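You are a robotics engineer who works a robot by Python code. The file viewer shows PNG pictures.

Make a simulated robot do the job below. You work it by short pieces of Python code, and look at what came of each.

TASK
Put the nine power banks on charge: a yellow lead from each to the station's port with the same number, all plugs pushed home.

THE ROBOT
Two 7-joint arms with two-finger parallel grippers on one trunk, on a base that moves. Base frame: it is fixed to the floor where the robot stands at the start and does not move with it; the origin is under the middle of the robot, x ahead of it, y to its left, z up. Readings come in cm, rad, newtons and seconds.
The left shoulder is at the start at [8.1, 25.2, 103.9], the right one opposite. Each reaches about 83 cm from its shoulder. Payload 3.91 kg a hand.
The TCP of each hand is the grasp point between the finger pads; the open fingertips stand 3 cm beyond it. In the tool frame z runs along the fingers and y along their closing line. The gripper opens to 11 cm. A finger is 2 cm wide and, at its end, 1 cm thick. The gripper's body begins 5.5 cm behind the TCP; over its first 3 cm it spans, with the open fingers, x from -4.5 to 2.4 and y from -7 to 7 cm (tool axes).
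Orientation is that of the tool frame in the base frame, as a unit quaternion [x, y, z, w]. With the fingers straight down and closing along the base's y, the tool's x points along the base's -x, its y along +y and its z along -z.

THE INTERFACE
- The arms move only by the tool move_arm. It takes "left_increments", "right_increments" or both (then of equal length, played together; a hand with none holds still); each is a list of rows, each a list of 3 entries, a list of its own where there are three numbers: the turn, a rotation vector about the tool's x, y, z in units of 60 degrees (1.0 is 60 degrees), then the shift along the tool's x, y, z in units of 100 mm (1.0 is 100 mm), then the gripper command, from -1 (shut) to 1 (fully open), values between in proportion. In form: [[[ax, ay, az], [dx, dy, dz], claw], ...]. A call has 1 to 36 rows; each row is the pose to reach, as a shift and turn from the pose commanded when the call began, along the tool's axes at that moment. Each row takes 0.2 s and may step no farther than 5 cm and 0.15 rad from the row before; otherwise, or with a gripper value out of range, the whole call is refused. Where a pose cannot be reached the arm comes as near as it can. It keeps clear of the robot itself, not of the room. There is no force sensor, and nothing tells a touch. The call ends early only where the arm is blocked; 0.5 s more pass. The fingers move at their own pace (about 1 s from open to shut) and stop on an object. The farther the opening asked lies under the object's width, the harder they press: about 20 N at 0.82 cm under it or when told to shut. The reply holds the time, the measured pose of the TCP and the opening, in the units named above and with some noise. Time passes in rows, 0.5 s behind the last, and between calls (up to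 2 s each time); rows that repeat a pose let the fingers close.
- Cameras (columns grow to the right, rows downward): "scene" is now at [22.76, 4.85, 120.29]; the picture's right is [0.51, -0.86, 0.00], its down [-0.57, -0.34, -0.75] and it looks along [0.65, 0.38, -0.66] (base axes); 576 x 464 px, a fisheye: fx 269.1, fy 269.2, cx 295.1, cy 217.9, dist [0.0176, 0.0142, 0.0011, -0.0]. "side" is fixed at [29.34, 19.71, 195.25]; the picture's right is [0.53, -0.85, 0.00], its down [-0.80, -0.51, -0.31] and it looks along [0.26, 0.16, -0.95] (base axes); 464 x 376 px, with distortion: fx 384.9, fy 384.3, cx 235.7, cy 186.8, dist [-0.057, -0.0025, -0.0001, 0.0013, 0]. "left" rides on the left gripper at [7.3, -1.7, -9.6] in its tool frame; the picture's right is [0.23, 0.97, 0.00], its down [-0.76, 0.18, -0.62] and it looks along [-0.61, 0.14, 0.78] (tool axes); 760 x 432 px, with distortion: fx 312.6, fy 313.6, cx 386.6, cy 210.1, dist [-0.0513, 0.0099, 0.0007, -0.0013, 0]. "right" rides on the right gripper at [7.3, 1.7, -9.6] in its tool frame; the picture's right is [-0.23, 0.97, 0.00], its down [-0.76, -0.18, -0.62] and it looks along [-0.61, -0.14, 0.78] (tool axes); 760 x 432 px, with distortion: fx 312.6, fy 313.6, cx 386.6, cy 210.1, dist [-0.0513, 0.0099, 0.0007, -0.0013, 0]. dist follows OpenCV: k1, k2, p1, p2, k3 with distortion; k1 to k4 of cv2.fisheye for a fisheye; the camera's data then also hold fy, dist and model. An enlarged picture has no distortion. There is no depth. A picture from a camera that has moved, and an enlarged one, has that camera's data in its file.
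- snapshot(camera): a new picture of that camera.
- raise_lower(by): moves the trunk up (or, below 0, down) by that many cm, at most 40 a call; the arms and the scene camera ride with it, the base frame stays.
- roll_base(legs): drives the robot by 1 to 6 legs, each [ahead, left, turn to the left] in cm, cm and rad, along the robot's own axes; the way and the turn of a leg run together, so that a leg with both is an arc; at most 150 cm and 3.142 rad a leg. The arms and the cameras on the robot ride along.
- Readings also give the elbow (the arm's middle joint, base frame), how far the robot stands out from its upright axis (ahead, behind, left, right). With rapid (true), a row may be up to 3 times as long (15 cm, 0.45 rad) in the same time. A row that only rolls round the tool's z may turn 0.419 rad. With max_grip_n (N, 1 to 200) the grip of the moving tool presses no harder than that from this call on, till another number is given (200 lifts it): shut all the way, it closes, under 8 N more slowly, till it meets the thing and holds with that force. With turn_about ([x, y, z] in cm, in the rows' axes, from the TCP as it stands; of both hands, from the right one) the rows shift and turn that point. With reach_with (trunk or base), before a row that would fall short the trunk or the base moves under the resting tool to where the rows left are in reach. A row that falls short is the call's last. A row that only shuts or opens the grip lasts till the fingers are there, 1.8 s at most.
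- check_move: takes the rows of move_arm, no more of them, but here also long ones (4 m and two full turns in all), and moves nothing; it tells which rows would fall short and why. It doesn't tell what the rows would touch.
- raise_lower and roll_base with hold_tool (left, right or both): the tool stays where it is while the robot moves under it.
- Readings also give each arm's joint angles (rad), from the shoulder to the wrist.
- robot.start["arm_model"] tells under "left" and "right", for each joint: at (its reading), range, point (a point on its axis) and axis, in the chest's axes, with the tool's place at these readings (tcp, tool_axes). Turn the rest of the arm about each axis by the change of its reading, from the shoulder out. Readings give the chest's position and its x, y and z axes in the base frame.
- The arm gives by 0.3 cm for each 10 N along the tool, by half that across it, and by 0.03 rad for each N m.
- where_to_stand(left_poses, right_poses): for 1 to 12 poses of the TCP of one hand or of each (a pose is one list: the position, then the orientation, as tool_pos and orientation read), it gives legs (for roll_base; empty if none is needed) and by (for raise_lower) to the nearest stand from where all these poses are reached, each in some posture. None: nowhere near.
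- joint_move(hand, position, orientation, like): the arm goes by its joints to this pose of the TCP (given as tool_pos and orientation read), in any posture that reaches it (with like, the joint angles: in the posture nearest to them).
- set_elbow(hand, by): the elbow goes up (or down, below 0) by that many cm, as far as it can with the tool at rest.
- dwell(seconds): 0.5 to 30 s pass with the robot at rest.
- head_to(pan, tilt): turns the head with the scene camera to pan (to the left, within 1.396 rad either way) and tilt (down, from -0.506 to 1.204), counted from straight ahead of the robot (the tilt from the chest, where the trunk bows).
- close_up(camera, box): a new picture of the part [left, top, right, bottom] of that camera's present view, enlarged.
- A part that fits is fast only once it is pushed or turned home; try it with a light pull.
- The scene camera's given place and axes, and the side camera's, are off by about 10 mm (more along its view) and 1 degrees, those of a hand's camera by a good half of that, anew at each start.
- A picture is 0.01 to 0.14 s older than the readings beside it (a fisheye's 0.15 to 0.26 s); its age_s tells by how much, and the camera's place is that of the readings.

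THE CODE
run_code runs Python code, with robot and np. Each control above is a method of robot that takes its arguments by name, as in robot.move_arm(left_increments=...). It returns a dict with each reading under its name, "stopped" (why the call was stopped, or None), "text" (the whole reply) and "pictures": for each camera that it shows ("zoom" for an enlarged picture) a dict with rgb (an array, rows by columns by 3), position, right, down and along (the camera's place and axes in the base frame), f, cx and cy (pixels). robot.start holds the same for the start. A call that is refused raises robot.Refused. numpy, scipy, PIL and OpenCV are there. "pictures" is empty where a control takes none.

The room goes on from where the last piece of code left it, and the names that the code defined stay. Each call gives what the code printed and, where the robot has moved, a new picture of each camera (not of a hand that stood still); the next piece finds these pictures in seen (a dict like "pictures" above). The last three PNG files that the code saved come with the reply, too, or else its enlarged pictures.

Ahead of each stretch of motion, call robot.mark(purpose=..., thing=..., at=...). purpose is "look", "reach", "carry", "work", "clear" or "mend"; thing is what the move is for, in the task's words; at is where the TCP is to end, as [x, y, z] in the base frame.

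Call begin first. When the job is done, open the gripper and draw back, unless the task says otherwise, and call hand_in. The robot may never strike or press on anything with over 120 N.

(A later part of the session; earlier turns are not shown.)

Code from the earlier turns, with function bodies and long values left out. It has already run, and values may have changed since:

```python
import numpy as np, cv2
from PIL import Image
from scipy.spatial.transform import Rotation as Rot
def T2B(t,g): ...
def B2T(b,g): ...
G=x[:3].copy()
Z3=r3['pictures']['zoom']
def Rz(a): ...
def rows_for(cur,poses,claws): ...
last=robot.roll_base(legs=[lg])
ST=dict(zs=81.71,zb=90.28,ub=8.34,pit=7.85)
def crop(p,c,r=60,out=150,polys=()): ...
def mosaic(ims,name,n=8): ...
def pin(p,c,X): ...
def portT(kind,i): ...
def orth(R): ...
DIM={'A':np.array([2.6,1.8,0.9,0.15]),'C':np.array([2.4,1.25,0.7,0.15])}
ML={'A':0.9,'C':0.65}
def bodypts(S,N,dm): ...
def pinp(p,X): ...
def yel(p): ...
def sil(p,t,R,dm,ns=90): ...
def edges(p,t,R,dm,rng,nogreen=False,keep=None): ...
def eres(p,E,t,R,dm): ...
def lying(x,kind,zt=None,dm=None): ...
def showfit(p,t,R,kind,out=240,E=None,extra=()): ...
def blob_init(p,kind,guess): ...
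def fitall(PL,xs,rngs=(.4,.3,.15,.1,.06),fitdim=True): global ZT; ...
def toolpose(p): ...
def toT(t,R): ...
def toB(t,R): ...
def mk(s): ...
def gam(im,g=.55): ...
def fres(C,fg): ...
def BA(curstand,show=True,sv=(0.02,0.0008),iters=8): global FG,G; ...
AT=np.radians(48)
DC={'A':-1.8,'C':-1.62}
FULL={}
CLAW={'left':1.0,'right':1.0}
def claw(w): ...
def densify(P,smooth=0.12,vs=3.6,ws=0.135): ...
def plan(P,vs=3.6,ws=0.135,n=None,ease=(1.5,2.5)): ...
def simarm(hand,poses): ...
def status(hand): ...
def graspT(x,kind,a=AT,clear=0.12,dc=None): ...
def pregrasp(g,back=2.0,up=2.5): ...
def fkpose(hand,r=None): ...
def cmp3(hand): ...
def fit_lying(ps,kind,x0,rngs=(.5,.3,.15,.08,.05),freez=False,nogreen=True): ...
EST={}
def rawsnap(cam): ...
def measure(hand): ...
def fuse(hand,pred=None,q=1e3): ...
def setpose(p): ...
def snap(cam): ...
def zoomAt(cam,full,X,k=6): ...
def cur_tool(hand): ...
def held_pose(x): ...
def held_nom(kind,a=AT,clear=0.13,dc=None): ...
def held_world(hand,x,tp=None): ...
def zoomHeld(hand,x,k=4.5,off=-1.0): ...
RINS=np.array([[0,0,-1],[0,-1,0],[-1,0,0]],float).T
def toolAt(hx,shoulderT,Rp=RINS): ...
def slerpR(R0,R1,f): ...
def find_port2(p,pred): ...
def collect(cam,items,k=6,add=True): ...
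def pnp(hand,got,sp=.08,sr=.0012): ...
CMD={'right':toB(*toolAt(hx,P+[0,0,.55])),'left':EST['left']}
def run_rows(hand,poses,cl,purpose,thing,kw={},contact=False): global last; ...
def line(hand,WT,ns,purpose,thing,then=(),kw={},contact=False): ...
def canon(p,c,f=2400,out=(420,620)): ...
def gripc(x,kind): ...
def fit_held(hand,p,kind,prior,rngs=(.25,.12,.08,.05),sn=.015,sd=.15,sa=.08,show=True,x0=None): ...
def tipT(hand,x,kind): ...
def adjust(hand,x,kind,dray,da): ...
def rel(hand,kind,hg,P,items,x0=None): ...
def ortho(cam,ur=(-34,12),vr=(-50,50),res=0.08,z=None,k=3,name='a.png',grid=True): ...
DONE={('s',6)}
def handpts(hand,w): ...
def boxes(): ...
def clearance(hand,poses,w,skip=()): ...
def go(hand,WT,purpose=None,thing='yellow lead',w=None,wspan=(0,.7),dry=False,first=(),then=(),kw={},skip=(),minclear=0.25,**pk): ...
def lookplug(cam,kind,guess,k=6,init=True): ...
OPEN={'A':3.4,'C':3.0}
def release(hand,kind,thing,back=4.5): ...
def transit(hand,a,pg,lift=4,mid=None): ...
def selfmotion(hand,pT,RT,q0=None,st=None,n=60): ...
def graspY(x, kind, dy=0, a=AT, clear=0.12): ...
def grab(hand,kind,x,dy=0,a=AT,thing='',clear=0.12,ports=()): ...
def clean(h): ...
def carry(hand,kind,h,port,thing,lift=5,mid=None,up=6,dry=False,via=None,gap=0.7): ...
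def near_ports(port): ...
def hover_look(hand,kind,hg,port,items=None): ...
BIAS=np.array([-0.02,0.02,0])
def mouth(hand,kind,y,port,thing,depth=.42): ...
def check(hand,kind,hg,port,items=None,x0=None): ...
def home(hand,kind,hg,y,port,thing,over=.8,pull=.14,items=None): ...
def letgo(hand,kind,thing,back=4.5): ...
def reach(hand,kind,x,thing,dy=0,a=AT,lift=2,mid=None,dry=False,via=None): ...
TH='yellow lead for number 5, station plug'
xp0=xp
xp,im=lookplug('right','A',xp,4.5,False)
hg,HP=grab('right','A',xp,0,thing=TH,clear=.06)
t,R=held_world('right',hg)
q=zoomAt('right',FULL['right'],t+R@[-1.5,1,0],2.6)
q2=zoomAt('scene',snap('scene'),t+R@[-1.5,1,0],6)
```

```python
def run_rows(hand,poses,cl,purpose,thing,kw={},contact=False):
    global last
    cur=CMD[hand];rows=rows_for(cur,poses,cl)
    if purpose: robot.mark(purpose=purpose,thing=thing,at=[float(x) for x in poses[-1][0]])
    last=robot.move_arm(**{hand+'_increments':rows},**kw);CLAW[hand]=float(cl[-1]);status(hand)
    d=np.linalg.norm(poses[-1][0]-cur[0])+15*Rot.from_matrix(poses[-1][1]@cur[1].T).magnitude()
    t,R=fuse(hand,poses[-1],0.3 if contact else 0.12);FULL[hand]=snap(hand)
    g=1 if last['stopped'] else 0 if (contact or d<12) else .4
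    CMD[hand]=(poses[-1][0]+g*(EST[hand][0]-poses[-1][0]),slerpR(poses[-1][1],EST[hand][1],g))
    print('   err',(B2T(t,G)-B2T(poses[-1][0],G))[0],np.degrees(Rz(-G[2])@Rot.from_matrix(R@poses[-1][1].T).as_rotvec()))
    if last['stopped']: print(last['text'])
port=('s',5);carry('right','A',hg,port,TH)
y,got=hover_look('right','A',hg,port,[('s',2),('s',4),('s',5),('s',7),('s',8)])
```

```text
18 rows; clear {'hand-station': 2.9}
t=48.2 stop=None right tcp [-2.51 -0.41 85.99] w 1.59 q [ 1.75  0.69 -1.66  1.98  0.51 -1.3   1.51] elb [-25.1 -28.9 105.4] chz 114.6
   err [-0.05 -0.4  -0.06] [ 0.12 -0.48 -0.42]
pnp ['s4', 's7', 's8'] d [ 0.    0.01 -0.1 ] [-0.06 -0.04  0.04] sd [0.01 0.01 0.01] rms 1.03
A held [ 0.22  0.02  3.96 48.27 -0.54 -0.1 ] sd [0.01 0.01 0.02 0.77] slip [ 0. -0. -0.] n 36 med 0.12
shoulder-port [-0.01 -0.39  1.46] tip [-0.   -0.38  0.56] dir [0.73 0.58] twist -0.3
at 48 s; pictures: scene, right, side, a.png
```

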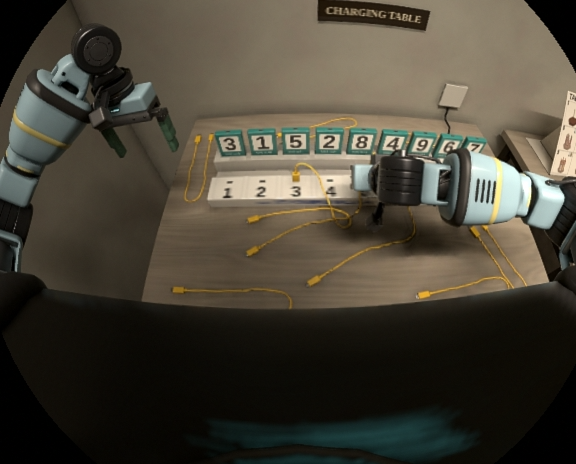

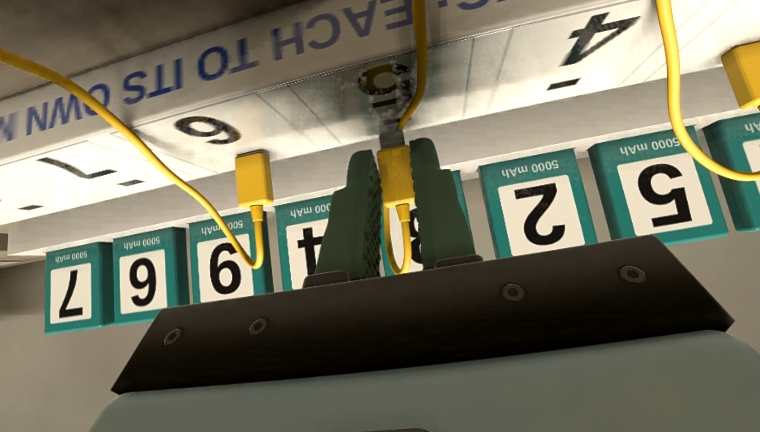

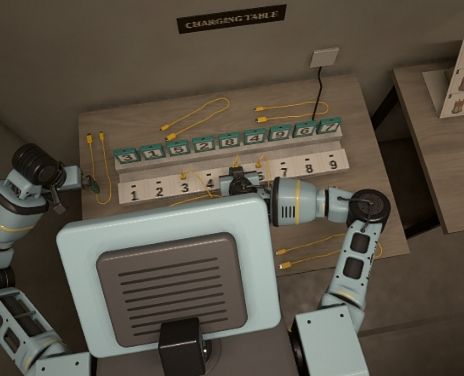

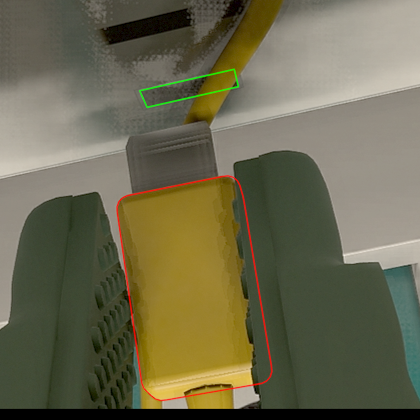

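```python
P=portT(*port)
q=zoomAt('right',FULL['right'],T2B(P+[0,0,2.5],G),1.9);d1=zoomAt('side',snap('side'),T2B(P+[0,0,3],G),7);d2=zoomAt('scene',snap('scene'),T2B(P+[-5,5,0],G),5)
Image.fromarray(gam(q['rgb'],.6)).save('a.png')
Image.fromarray(np.hstack([cv2.resize(gam(d1['rgb'],.7),(703,576)),gam(d2['rgb'],.7)])).save('b.png')
```

```text
at 48 s; pictures: a.png, b.png
```

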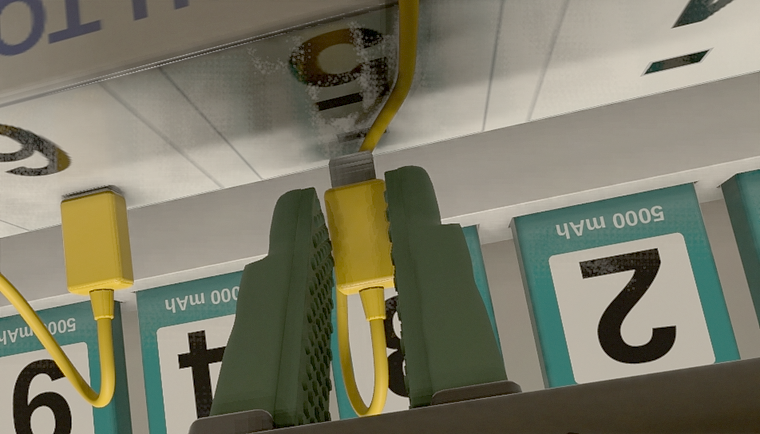

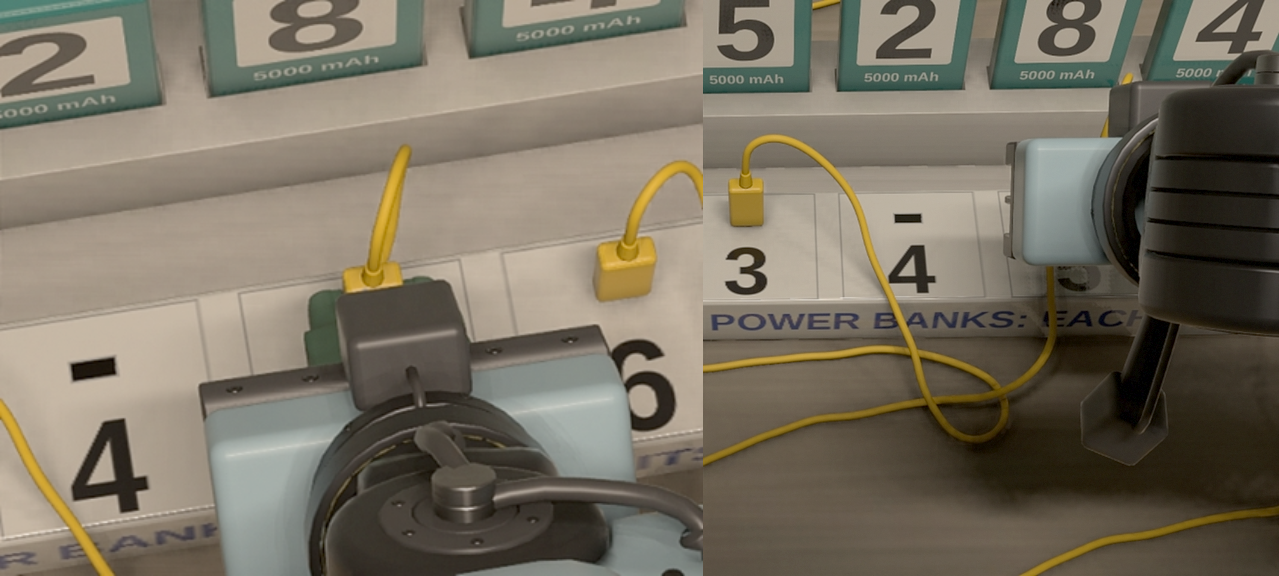

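```python
hov=toolAt(clean(y),P+[0,0,ML['A']+.65]);CMD['right']=EST['right']
W=[(hov[0]+[0,2.5,4.5],hov[1]),(hov[0]+[0,6.8,3.5],hov[1]),(hov[0]+[0,6.8,0],hov[1]),(hov[0]+[0,2,0],hov[1]),hov]
go('right',W,'mend',TH,vs=2.0,ease=(1.5,3))
y,got=hover_look('right','A',hg,port,[('s',2),('s',4),('s',5),('s',7),('s',8)])
```

```text
12 rows; clear {'hand-station': 2.9}
t=51.0 stop=None right tcp [-2.48  0.08 86.11] w 1.59 q [ 1.77  0.69 -1.66  1.98  0.54 -1.3   1.49] elb [-25.  -29.1 105.7] chz 114.5
   err [0.01 0.01 0.13] [0.13 0.28 0.21]
pnp ['s4', 's7', 's8'] d [ 0.01  0.04 -0.11] [0.01 0.02 0.03] sd [0.01 0.01 0.01] rms 1.04
A held [ 0.22  0.02  3.96 48.09 -0.42 -0.19] sd [0.01 0.   0.02 0.75] slip [-0.   -0.01 -0.  ] n 37 med 0.2
shoulder-port [-0.    0.06  1.54] tip [-0.01  0.07  0.64] dir [-0.42  0.54] twist 0.4
at 51 s; pictures: scene, right, side, a.png
```

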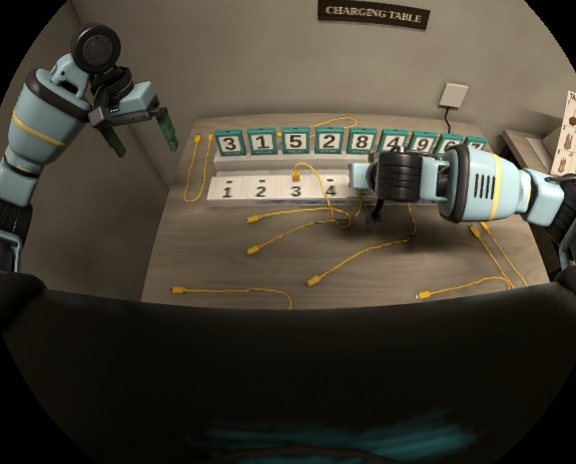

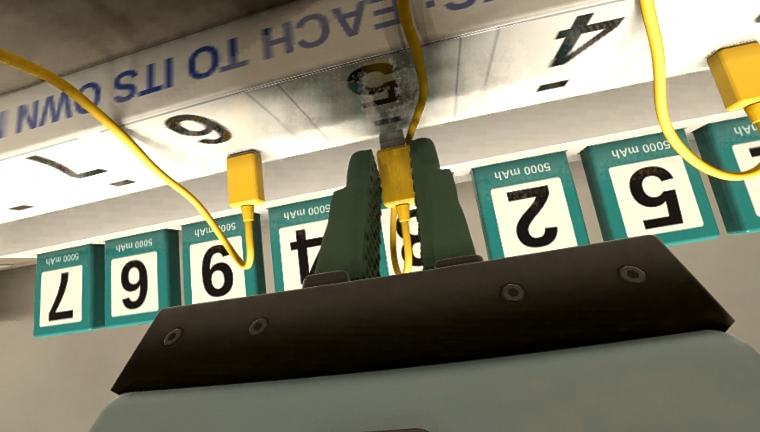

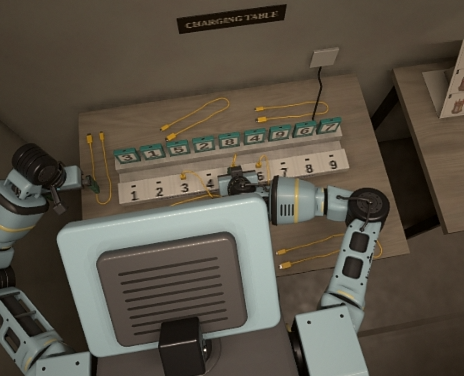

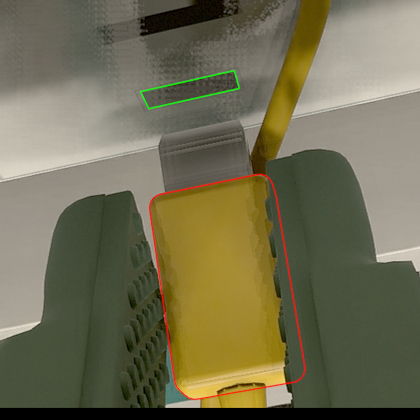

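```python
CMD['right']=EST['right'];h=clean(y);lo=toolAt(h,P+[0,0,ML['A']+.13]);hov=toolAt(h,P+[0,0,ML['A']+.4])
line('right',[lo,(lo[0]+[0,4.5,0],lo[1]),(hov[0]+[0,.6,0],lo[1]),hov],[1,3,3,2],'mend',TH)
y,got=hover_look('right','A',hg,port,[('s',2),('s',4),('s',5),('s',7),('s',8)])
```

```text
t=53.1 stop=None right tcp [-2.54  0.01 85.8 ] w 1.59 q [ 1.77  0.68 -1.67  1.98  0.52 -1.3   1.5 ] elb [-24.8 -28.8 105.9] chz 114.52
   err [ 0.   -0.03  0.05] [-0.41  0.02  0.13]
pnp ['s4', 's7', 's8'] d [-0.03  0.12 -0.06] [-0.07 -0.04  0.06] sd [0.01 0.02 0.01] rms 1.04
A held [ 0.23  0.02  3.95 47.88 -0.42 -0.18] sd [0.01 0.   0.02 0.74] slip [-0.   -0.01  0.  ] n 39 med 0.18
shoulder-port [-0.04  0.08  1.28] tip [-0.05  0.08  0.38] dir [-0.24  0.01] twist 0.3
at 53 s; pictures: scene, side, a.png
```

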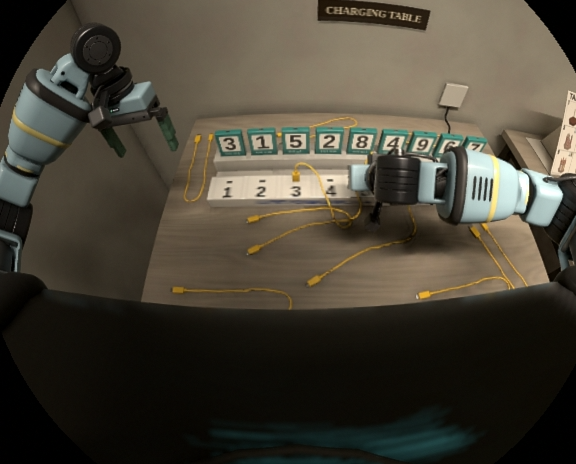

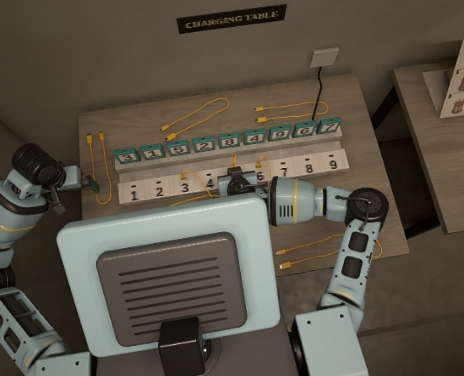

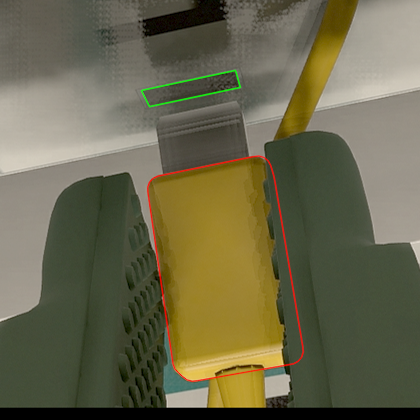

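```python
IT=[('s',2),('s',4),('s',7),('s',8)]
def mouth(hand,kind,y,port,thing,depth=.42):
    P=portT(*port)+BIAS;CMD[hand]=EST[hand];h=clean(y);gap=tipT(hand,y,kind)[2]-P[2]
    line(hand,[toolAt(h,P+[0,0,ML[kind]+.15]),toolAt(h,P+[0,0,ML[kind]-depth])],[2 if gap>.45 else 1,2],'work',thing,contact=True)
mouth('right','A',y,port,TH);y2,d=check('right','A',hg,port,IT)
q=zoomAt('right',FULL['right'],T2B(P+[0,0,1.5],G),3);Image.fromarray(gam(q['rgb'],.6)).save('a.png')
```

```text
t=54.1 stop=None right tcp [-2.46 -0.02 85.07] w 1.59 q [ 1.75  0.68 -1.67  1.97  0.49 -1.29  1.52] elb [-25.3 -28.8 105.3] chz 114.53
   err [ 0.05 -0.06  0.25] [ 0.13 -0.59 -0.32]
pnp ['s4', 's7', 's8'] d [-0.06 -0.01 -0.03] [ 0.02  0.04 -0.  ] sd [0.01 0.01 0.01] rms 1.08
A held [ 0.23  0.02  3.95 47.6  -0.39 -0.12] sd [0.02 0.01 0.02 0.92] slip [-0.   -0.01 -0.  ] n 39 med 0.26
shoulder-port [-0.02 -0.05  0.71] tip [-0.01 -0.05 -0.19] dir [0.27 0.56]
at 54 s; pictures: scene, right, side, a.png
```

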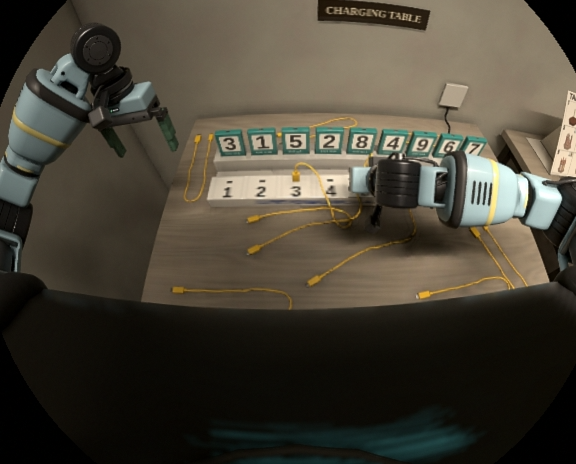

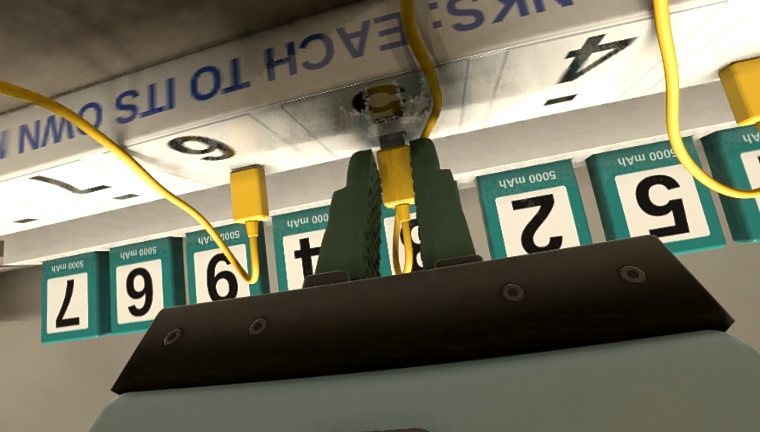

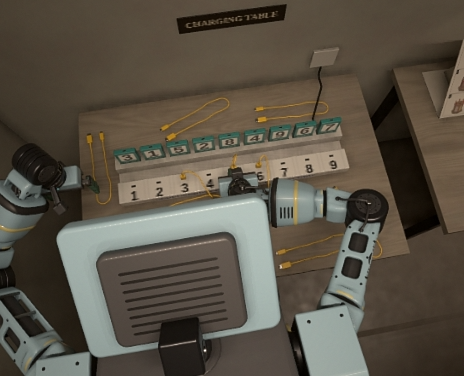

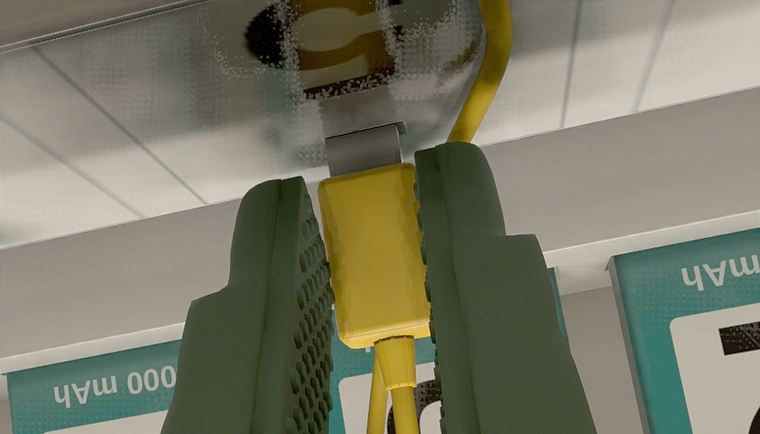

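```python
BIAS=np.array([-0.02,0.04,0])
ok=home('right','A',hg,y,port,TH,items=IT);print(ok)
q=zoomAt('right',FULL['right'],T2B(P+[0,0,1.5],G),4);Image.fromarray(gam(q['rgb'],.6)).save('a.png')
```

```text
t=55.2 stop=None right tcp [-2.59 -0.   84.32] w 1.59 q [ 1.73  0.68 -1.68  1.96  0.46 -1.28  1.54] elb [-25.2 -28.6 104.5] chz 114.48
   err [-0.02 -0.05  0.82] [ 0.33 -1.23 -0.39]
pnp ['s4', 's7', 's8'] d [-0.04  0.04 -0.04] [-0.07 -0.03  0.  ] sd [0.01 0.01 0.01] rms 0.96
A held [ 0.23  0.02  3.95 47.66 -0.41 -0.19] sd [0.02 0.01 0.02 0.92] slip [-0.   -0.01  0.  ] n 40 med 0.26
shoulder-port [-0.02  0.03  0.03] tip [-0.    0.04 -0.87] dir [0.99 0.67]
t=55.9 stop=None right tcp [-2.52 -0.   84.37] w 1.59 q [ 1.75  0.68 -1.69  1.97  0.49 -1.28  1.53] elb [-25.1 -28.5 105.2] chz 114.43
   err [ 0.04 -0.02 -0.13] [ 0.26 -0.11 -0.26]
pnp ['s4', 's7', 's8'] d [-0.03  0.01  0.01] [ 0.04  0.05 -0.01] sd [0.01 0.01 0.01] rms 1.05
A held [ 0.24  0.02  3.95 47.5  -0.42 -0.18] sd [0.02 0.01 0.02 0.93] slip [-0.   -0.01  0.  ] n 40 med 0.3
shoulder-port [-0.02  0.03  0.03] tip [-0.03  0.04 -0.87] dir [-0.28  0.74]
True
at 56 s; pictures: scene, right, side, a.png
```

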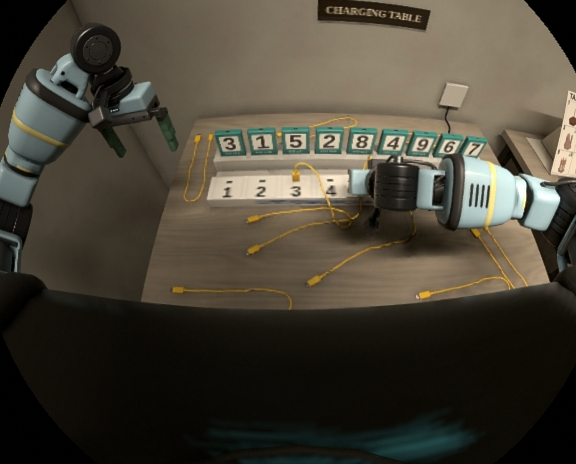

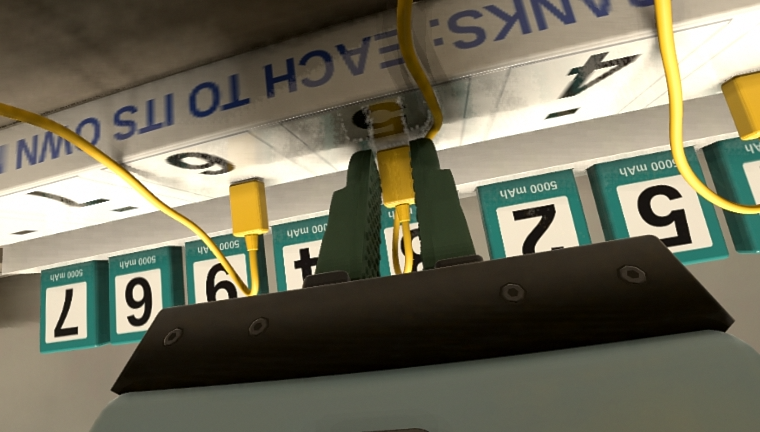

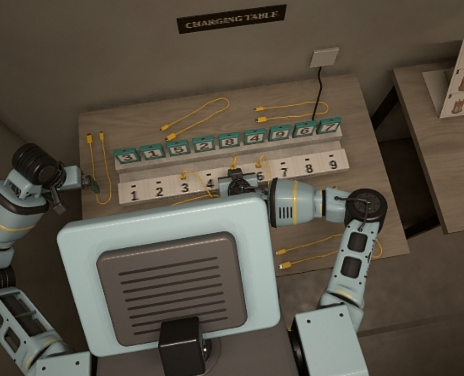

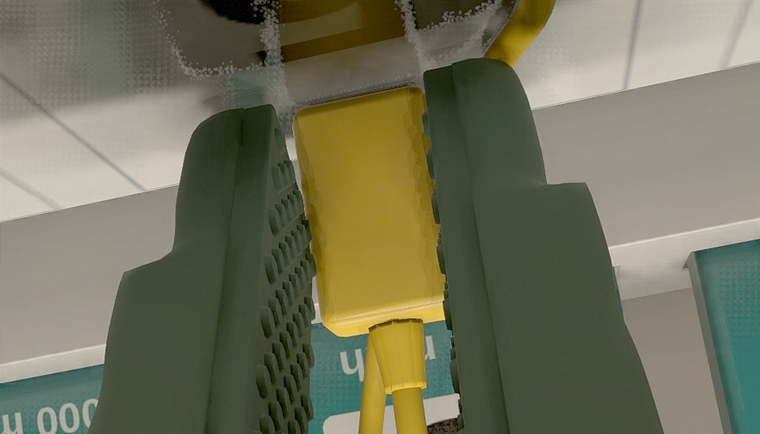

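```python
a=letgo('right','A',TH)
def fit_seated(cam,port,k=6,full=None,show=True,ps=None):
    kind='A' if port[0]=='s' else 'C';P=portT(*port);dm=DIM[kind]
    pose=lambda x:toB(P+x[:3],Rot.from_rotvec(x[3:]).as_matrix()@RINS)
    if ps is None: ps=[zoomAt(cam,full or snap(cam),T2B(P+[0,0,1.4],G),k)]
    x=np.zeros(6)
    for rng in(.25,.12,.08,.05):
        Es=[edges(p,*pose(x),dm,rng,nogreen=False) for p in ps];n=sum(map(len,Es))
        f=lambda x:np.concatenate([eres(p,E,*pose(x),dm)/.7 for p,E in zip(ps,Es)]+[x/[.015,.05,.5,.02,.02,.01]])
        for it in range(5):
            r=f(x);J=np.array([(f(x+1e-6*e)-r)/1e-6 for e in np.eye(6)]).T;w=np.ones(len(r));w[:n]=1/(1+(r[:n]/(6 if rng>.2 else 1.5))**2);x=x-np.linalg.solve((J*w[:,None]).T@J,J.T@(w*r))
    if show:print(port,'seat',np.array2string(x[:3],precision=3),np.degrees(x[3:]),'n',n,'med',np.median(np.abs(f(x)[:n])).round(2))
    p=ps[0];xy=sil(p,*pose(x),dm,120)[2];im=gam(crop(p,xy.mean(0),np.ptp(xy,axis=0).max()*.75,260),.6);cv2.putText(im,port[0]+str(port[1]),(2,14),0,.5,(255,255,255));return x,im
got,_=collect('right',[('s',2),('s',4),('s',7),('s',8),('s',9)]);pnp('right',got)
ims=[fit_seated('right',('s',i),4.5)[1] for i in(3,5,6)];mosaic(ims,'a.png')
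```

```text
4 rows; clear {'hand-station': 1.5, 'hand-s6': 3.9, 'hand-s5': 1.0}
t=57.4 stop=None right tcp [-5.85 -0.08 88.54] w 3.39 q [ 1.79  0.73 -1.65  2.13  0.54 -1.4   1.55] elb [-25.6 -30.  106.6] chz 114.45
   err [-0.28 -0.05  0.11] [ 0.34 -0.03 -0.27]
pnp ['s4', 's7', 's8'] d [-0.03 -0.09 -0.01] [ 0.02  0.02 -0.07] sd [0.01 0.02 0.01] rms 0.83
('s', 3) seat [ 0.049  0.052 -0.027] [-0.28 -0.17 -2.22] n 79 med 0.45
('s', 5) seat [0.067 0.021 0.01 ] [0.66 0.64 1.33] n 82 med 1.17
('s', 6) seat [ 0.058 -0.029  0.083] [0.32 1.29 1.81] n 81 med 0.66
at 57 s; pictures: scene, right, side, a.png
```

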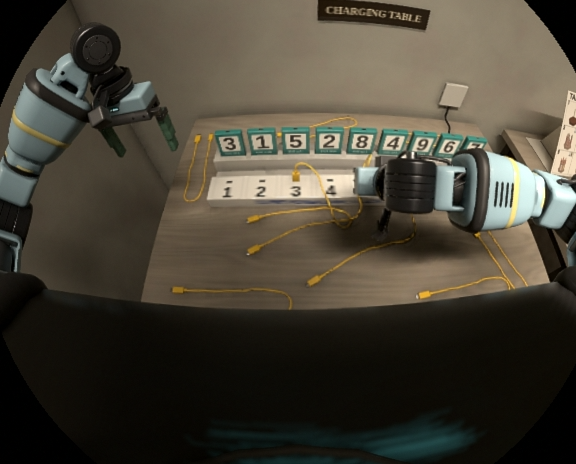

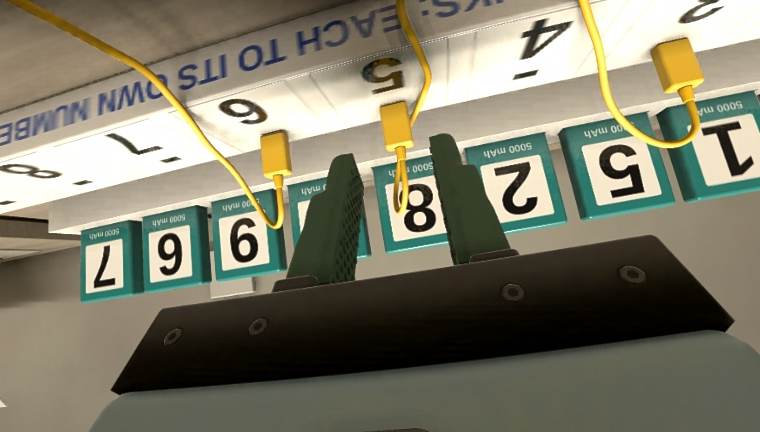

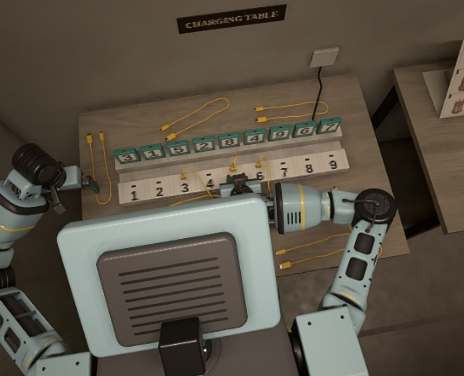

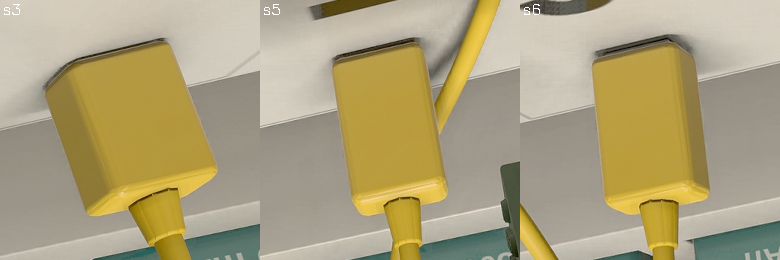

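```python
def gapview(cam,port,full=None,r=1.3,out=420):
    full=full or snap(cam);P=portT(*port);q=zoomAt(cam,full,T2B(P,G),8)
    # rectify onto the vertical plane through the metal shell's front face
    hh=-.225 if port[0]=='s' else -.125;vv,zz=np.meshgrid(np.linspace(r,-r,out),np.linspace(r*.55,-r*.35,int(out*.45)));uv=pinp(q,T2B(P+np.c_[np.full(vv.size,hh),vv.ravel(),zz.ravel()],G))
    im=gam(cv2.remap(q['rgb'],uv[:,0].reshape(vv.shape).astype(np.float32),uv[:,1].reshape(vv.shape).astype(np.float32),cv2.INTER_CUBIC),.55);im=np.ascontiguousarray(im)
    for z in(0,.1,.2): yy=int(round((r*.55-z)/(r*.9)*(im.shape[0]-1)));cv2.line(im,(0,yy),(25,yy),(255,0,0),1);cv2.line(im,(out-25,yy),(out,yy),(255,0,0),1)
    cv2.putText(im,port[0]+str(port[1]),(2,14),0,.5,(0,0,255));return im
mosaic([gapview('right',('s',i)) for i in(3,5,6)],'a.png')
```

```text
at 57 s; pictures: a.png
```

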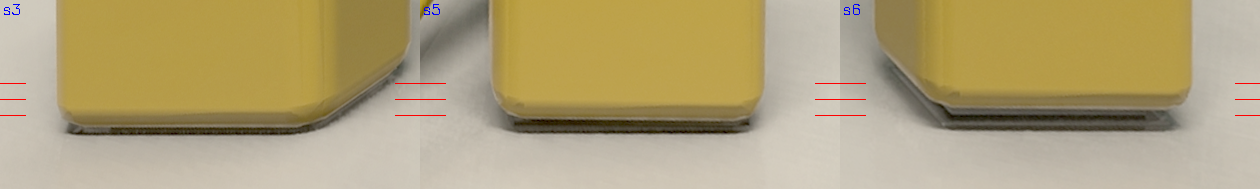

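```python
TH6='yellow lead for number 6, station plug';P6=portT('s',6);hn=held_nom('A',clear=.15);CMD['right']=EST['right']
g=toolAt(hn,P6+BIAS+[0,0,.1]);pre=(g[0]-4.3*g[1][:,2]+[0,0,.3],g[1])
go('right',[pre,(g[0]-1.5*g[1][:,2],g[1]),g],'mend',TH6,w=2.8,vs=2.4,then=(0,),minclear=-.5)
got,_=collect('right',[('s',4),('s',7),('s',8)],add=False);pnp('right',got)
p=zoomHeld('right',hn);h6=fit_held('right',p,'A',hn,rngs=(.45,.3,.15,.08,.05),sn=.3,sd=.3,sa=.01);print(toT(*held_world('right',h6))[0]-P6)
im0=gapview('right',('s',6));CMD['right']=EST['right']
line('right',[toolAt(clean(h6),P6+BIAS+[0,0,-.85])],[3],'mend',TH6,contact=True)
y2,d=check('right','A',h6,('s',6),[('s',4),('s',7),('s',8)])
mosaic([im0,gapview('right',('s',6))],'a.png')
```

```text
8 rows; clear {'hand-station': 1.7, 'hand-s6': 0.9, 'hand-s5': 3.9}
t=59.6 stop=None right tcp [-2.26 -7.96 84.82] w 1.63 q [ 1.76  0.89 -1.69  2.    0.51 -1.13  1.42] elb [-29.3 -34.  106.8] chz 114.37
   err [ 0.22  0.03 -0.06] [-0.22 -0.11  0.12]
pnp ['s7', 's8'] d [ 0.02  0.03 -0.07] [-0.02 -0.01  0.04] sd [0.03 0.01 0.02] rms 0.86
A held [ 0.48 -0.04  3.97 47.7   1.52  0.4 ] sd [0.01 0.   0.02 0.55] slip [-0.09 -0.01  0.15] n 43 med 0.35
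[0.03 0.05 0.08]
t=60.6 stop=None right tcp [-2.37 -7.92 84.62] w 1.62 q [ 1.74  0.89 -1.69  2.    0.48 -1.13  1.44] elb [-29.4 -34.1 106.5] chz 114.53
   err [-0.01 -0.04  0.85] [-0.02 -0.75 -0.12]
pnp ['s7', 's8'] d [ 0.    0.04 -0.05] [0.   0.02 0.02] sd [0.05 0.02 0.02] rms 0.95
A held [ 0.5  -0.02  3.94 46.54  0.76  0.1 ] sd [0.02 0.01 0.02 1.02] slip [-0.01  0.    0.  ] n 43 med 0.31
shoulder-port [-0.02  0.05 -0.01] tip [-0.03  0.04 -0.91] dir [-0.43 -0.76]
at 61 s; pictures: scene, right, side, a.png
```

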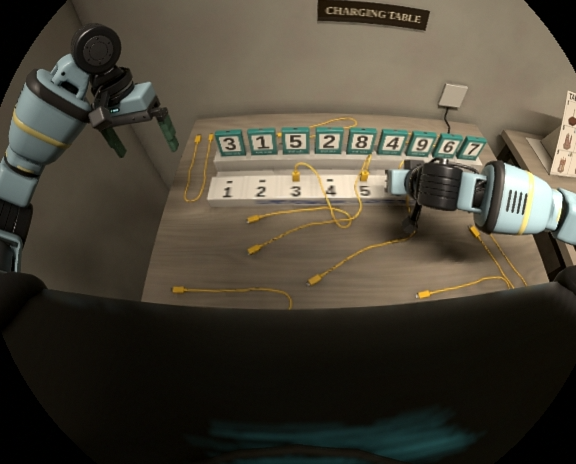

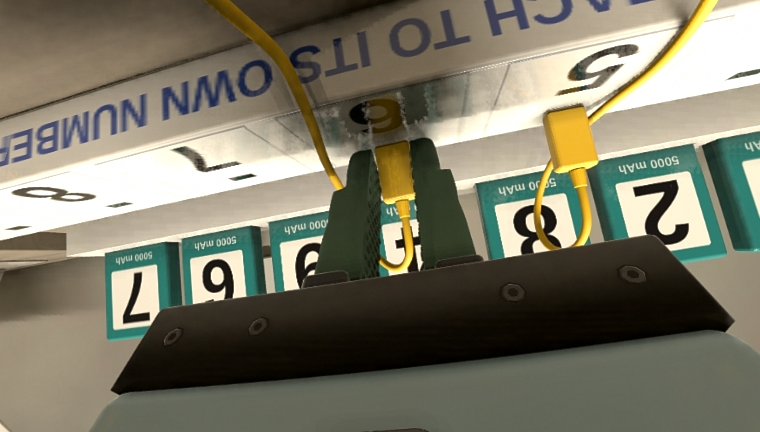

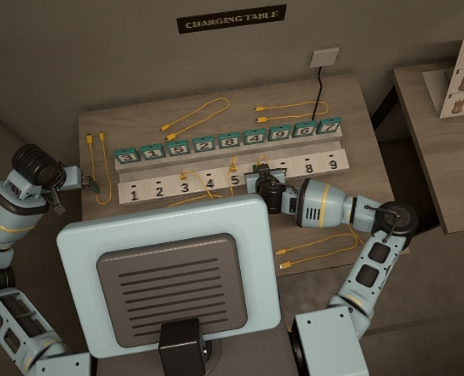

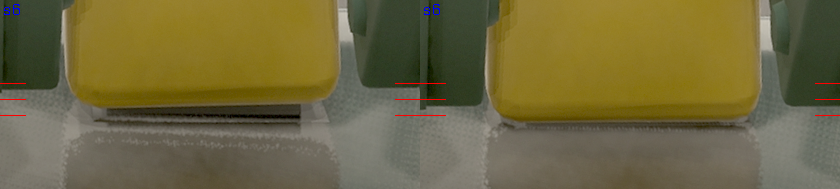

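```python
def letgo(hand,kind,thing,y,port,back=4.5,rest=-.12,up=.5):
    P=portT(*port)+BIAS;b=toolAt(clean(y),P+[0,0,rest]);e=(b[0]-back*b[1][:,2]+[0,0,up],b[1]);c=claw(OPEN[kind])
    fr=[.2,.5,.8,1.0] if back<6 else [.12,.32,.55,.78,.93,1]
    poses=[toB(*b),toB(*b)]+[toB(b[0]+(e[0]-b[0])*f,b[1]) for f in fr];run_rows(hand,poses,[-1]+[c]*(len(poses)-1),'clear',thing);return e
a=letgo('right','A',TH6,y2,('s',6))
got,_=collect('right',[('s',2),('s',4),('s',7),('s',8),('s',9)]);pnp('right',got)
mosaic([gapview('right',('s',i)) for i in(5,6)],'a.png')
for i in(5,6):fit_seated('right',('s',i),4.5)
```

```text
t=62.4 stop=None right tcp [-5.7  -7.85 88.46] w 3.42 q [ 1.78  0.96 -1.67  2.18  0.51 -1.23  1.46] elb [-30.7 -35.6 108.1] chz 114.56
   err [-0.14  0.04  0.18] [ 0.   -0.12 -0.06]
pnp ['s4', 's7', 's8', 's9'] d [ 0.06 -0.03  0.05] [-0.01 -0.02 -0.06] sd [0.01 0.01 0.01] rms 0.9
('s', 5) seat [0.027 0.004 0.04 ] [ 1.06 -1.    0.69] n 54 med 0.45
('s', 6) seat [ 0.065  0.031 -0.044] [-0.32  2.27  1.14] n 82 med 0.91
at 62 s; pictures: scene, right, side, a.png
```

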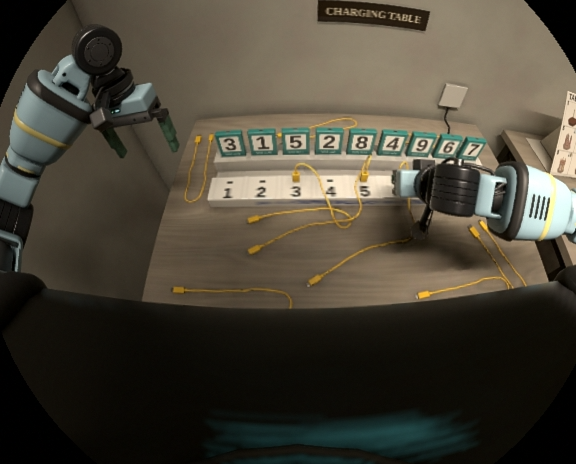

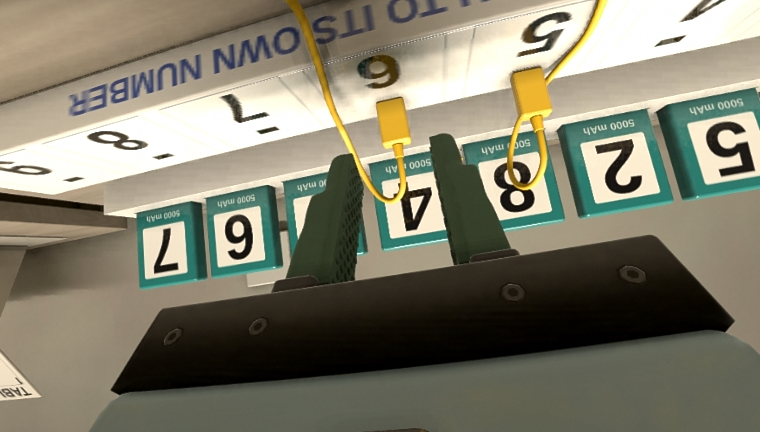

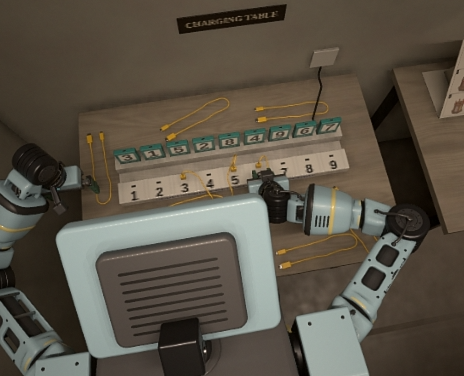

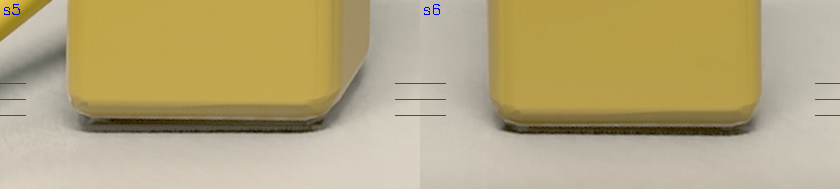

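```python
Z3['cam']='side';x0=blob_init(Z3,'A',[-31.9,-9.3,1.66]);xp=fit_lying([Z3],'A',x0,(.4,.25,.15))[:3]
TH='yellow lead for number 7, station plug'
reach('right','A',xp,TH,dry=True,lift=2)
```

```text
A fit [-31.761  -9.625   1.685  -0.   ] n 82 med 0.15
18 rows; clear {}
every row is in reach
[-7.2 -8.4 88.5] True [ 1.79  0.99 -1.64  2.2   0.65 -1.25  1.51] elb [-31. -36. 108.] wr [-19.  -9. 103.]
[-13.1  -9.9  89.4] True [ 1.8   1.13 -1.53  2.27  1.09 -1.24  1.69] elb [-35. -39. 110.] wr [-20. -12. 107.]
[-19.3 -11.5  89.9] True [ 1.76  1.32 -1.48  2.29  1.5  -1.14  1.79] elb [-41. -42. 111.] wr [-21. -18. 108.]
[-26.7 -14.   88.2] True [ 1.63  1.58 -1.54  2.31  1.9  -0.96  1.71] elb [-49. -44. 113.] wr [-26. -25. 104.]
[-31.2 -14.4  84.7] True [ 1.52  1.65 -1.69  2.26  2.18 -0.81  1.53] elb [-51. -44. 113.] wr [-30. -28.  97.]
at 62 s; pictures: scene, side
```

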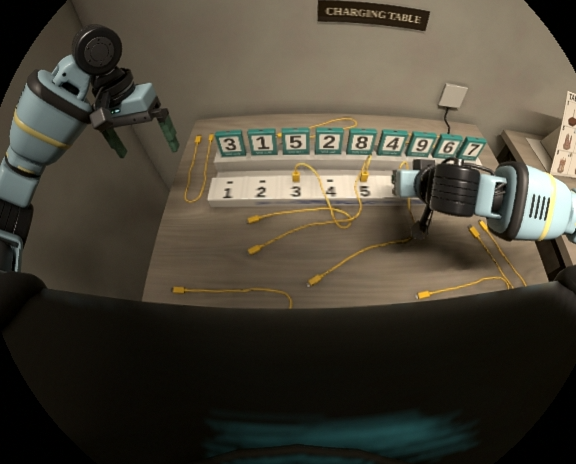

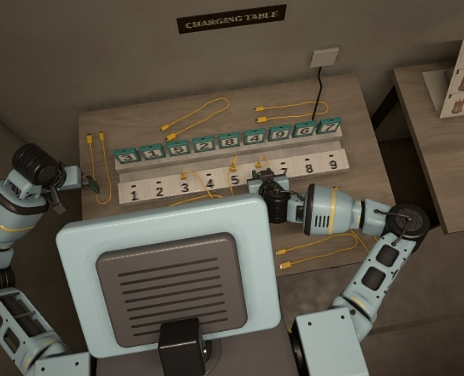

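```python
DC['A']=-1.88;DC['C']=-1.7
reach('right','A',xp,TH,lift=2)
xp0=xp;xp,im=lookplug('right','A',xp,4.5,False)
assert np.abs(xp-xp0).max()<.5
hg,HP=grab('right','A',xp,0,thing=TH,clear=.08)
```

```text
18 rows; clear {}
t=66.4 stop=None right tcp [-30.86 -14.38  84.86] w 3.42 q [ 1.46  1.66 -1.61  2.26  2.19 -0.81  1.54] elb [-51.3 -43.8 113.3] chz 114.17
   err [0.33 0.07 0.18] [ 0.14 -0.07 -0.16]
A fit [-31.704  -9.509   1.687  -0.   ] n 78 med 0.48
6 rows; clear {}
t=68.1 stop=None right tcp [-31.48 -12.75  80.79] w 1.59 q [ 1.39  1.57 -1.66  2.23  2.14 -0.7   1.52] elb [-49.1 -43.2 111. ] chz 114.17
   err [-0.15  0.1   0.05] [ 0.1  -0.06 -0.16]
A held [ 0.47 -0.02  4.1  48.    0.74 -0.02] sd [0.01 0.01 0.02 0.23] slip [-0.08 -0.01 -0.01] n 37 med 0.43
height over table 0.04 tilt 0.1
at 68 s; pictures: scene, right, side, a.png
```

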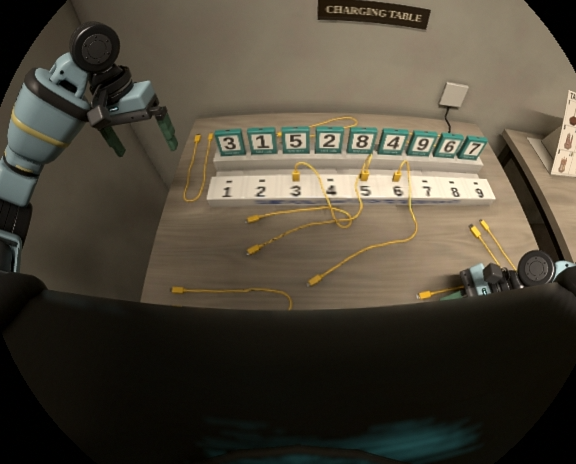

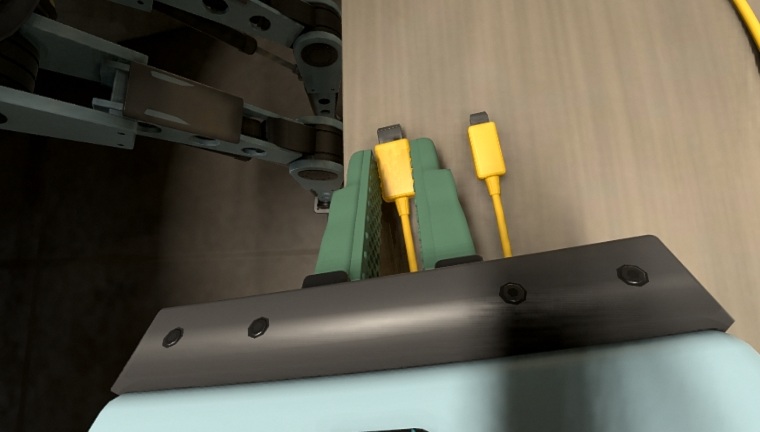

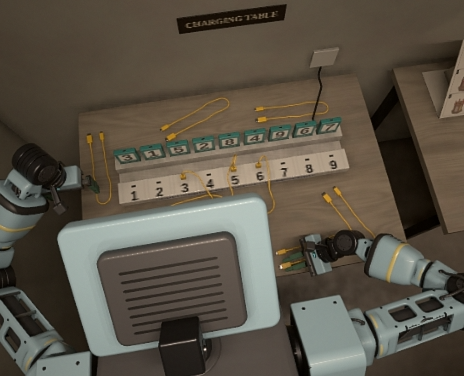

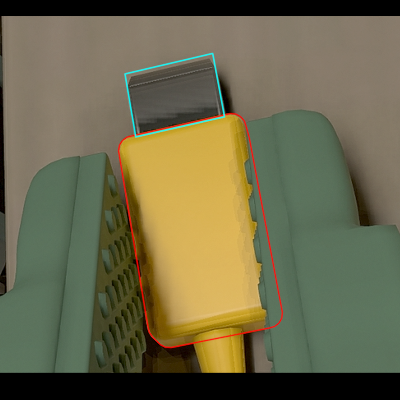

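```python
port=('s',7);carry('right','A',hg,port,TH,mid=[-15,-19,90])
y,got=hover_look('right','A',hg,port,[('s',4),('s',7),('s',8),('s',9)])
```

```text
19 rows; clear {'hand-station': 3.2}
t=72.4 stop=None right tcp [ -2.44 -15.81  86.46] w 1.58 q [ 1.7   1.11 -1.57  2.02  0.6  -1.    1.22] elb [-34.8 -38.5 107.8] chz 114.63
   err [-0.01  0.16  0.14] [ 0.09 -0.01  0.32]
pnp ['s7', 's8', 's9'] d [-0.03 -0.02 -0.02] [ 0.04  0.05 -0.29] sd [0.02 0.02 0.01] rms 0.98
A held [ 0.45 -0.    4.13 48.71  0.31 -0.09] sd [0.01 0.   0.02 0.66] slip [ 0.01 -0.   -0.01] n 42 med 0.27
shoulder-port [-0.01  0.13  1.69] tip [0.01 0.13 0.79] dir [ 0.7  -0.18] twist 0.1
at 72 s; pictures: scene, right, side, a.png
```

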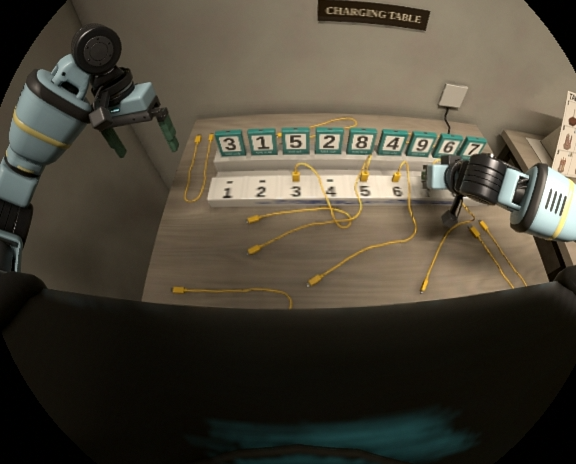

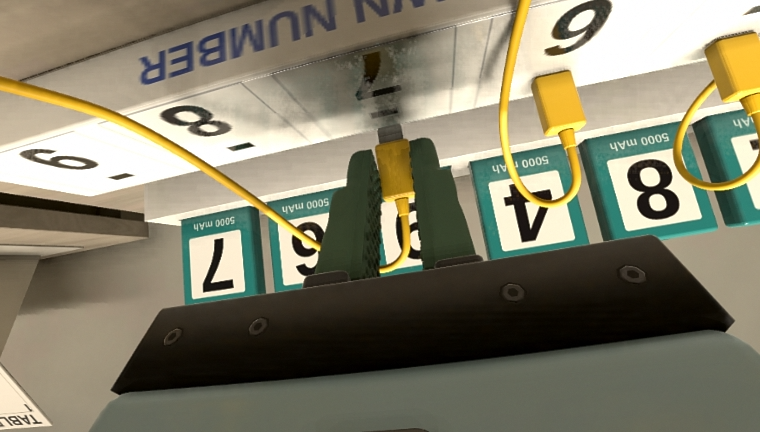

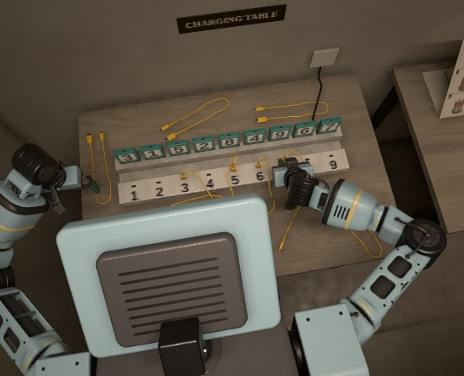

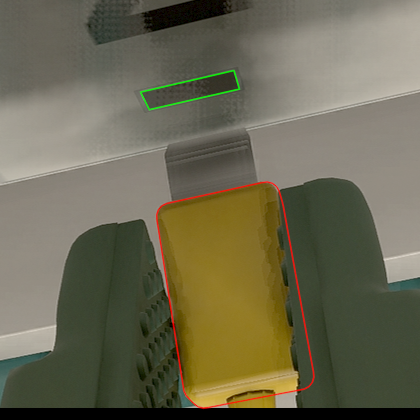

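```python
def insert(hand,kind,hg,y,port,thing,IT,over=.85,pull=.1,depth=.42):
    mouth(hand,kind,y,port,thing,depth);y2,d=check(hand,kind,hg,port,IT)
    tip=tipT(hand,y2,kind)-portT(*port)
    if tip[2]>-0.09 or abs(tip[0])>.09 or abs(tip[1]-.02)>.1: print('STOP at mouth');return None
    P=portT(*port)+BIAS;h=clean(y)
    line(hand,[toolAt(h,P+[0,0,-over])],[4],'work',thing,contact=True)
    y2,d=check(hand,kind,hg,port,IT,y2);im=gapview(hand,port)
    if d[2]>0.06: print('NOT HOME');mosaic([im],'a.png');return None
    slip=(held_pose(y2)[0]-held_pose(y)[0])@held_pose(y)[1][:,0]
    line(hand,[toolAt(h,P+[0,0,pull+slip])],[2],'work',thing,contact=True)
    y3,d2=check(hand,kind,hg,port,IT,y2);mosaic([im,gapview(hand,port)],'a.png')
    if d2[2]-d[2]>0.04: print('CAME OUT');return None
    DONE.add(port);return y3
IT=[('s',4),('s',8),('s',9)]
y3=insert('right','A',hg,y,port,TH,IT)
```

```text
t=73.5 stop=None right tcp [ -2.59 -15.94  85.54] w 1.58 q [ 1.67  1.1  -1.57  2.    0.57 -0.99  1.23] elb [-35.  -38.7 107.4] chz 114.63
   err [-0.07 -0.01  0.27] [ 0.1  -0.61  0.15]
pnp ['s8', 's9'] d [ 0.   -0.06 -0.06] [0.02 0.03 0.03] sd [0.04 0.02 0.02] rms 0.89
A held [ 0.45  0.    4.12 48.56  0.28 -0.01] sd [0.01 0.   0.02 0.79] slip [ 0. -0. -0.] n 42 med 0.32
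shoulder-port [-0.06 -0.02  0.7 ] tip [-0.06 -0.02 -0.2 ] dir [ 0.43 -0.15]
t=74.7 stop=None right tcp [ -2.51 -15.93  84.68] w 1.58 q [ 1.65  1.09 -1.57  1.99  0.55 -0.98  1.25] elb [-34.6 -38.4 106.8] chz 114.6
   err [-0.08 -0.03  0.82] [-0.07 -1.02  0.09]
pnp ['s8', 's9'] d [ 0.01  0.   -0.03] [0.01 0.02 0.04] sd [0.04 0.02 0.02] rms 0.92
A held [ 0.46  0.    4.11 48.06  0.25  0.09] sd [0.01 0.   0.02 0.76] slip [-0. -0. -0.] n 44 med 0.28
shoulder-port [-0.05  0.01 -0.01] tip [-0.05  0.01 -0.91] dir [ 0.37 -0.3 ]
t=76.4 stop=None right tcp [ -2.45 -15.94  84.73] w 1.58 q [ 1.66  1.1  -1.57  1.99  0.58 -0.98  1.23] elb [-34.8 -38.2 107. ] chz 114.57
   err [ 0.06 -0.01 -0.05] [ 0.02 -0.03  0.14]
pnp ['s9'] d [-0.06 -0.02 -0.06] [ 0.    0.02 -0.01] sd [0.11 0.03 0.04] rms 0.97
A held [ 0.47  0.    4.1  47.81  0.2  -0.02] sd [0.01 0.   0.02 0.81] slip [-0.01 -0.01 -0.  ] n 43 med 0.31
shoulder-port [-0.06  0.03 -0.01] tip [-0.07  0.02 -0.91] dir [-0.88 -0.17]
at 77 s; pictures: scene, right, side, a.png
```

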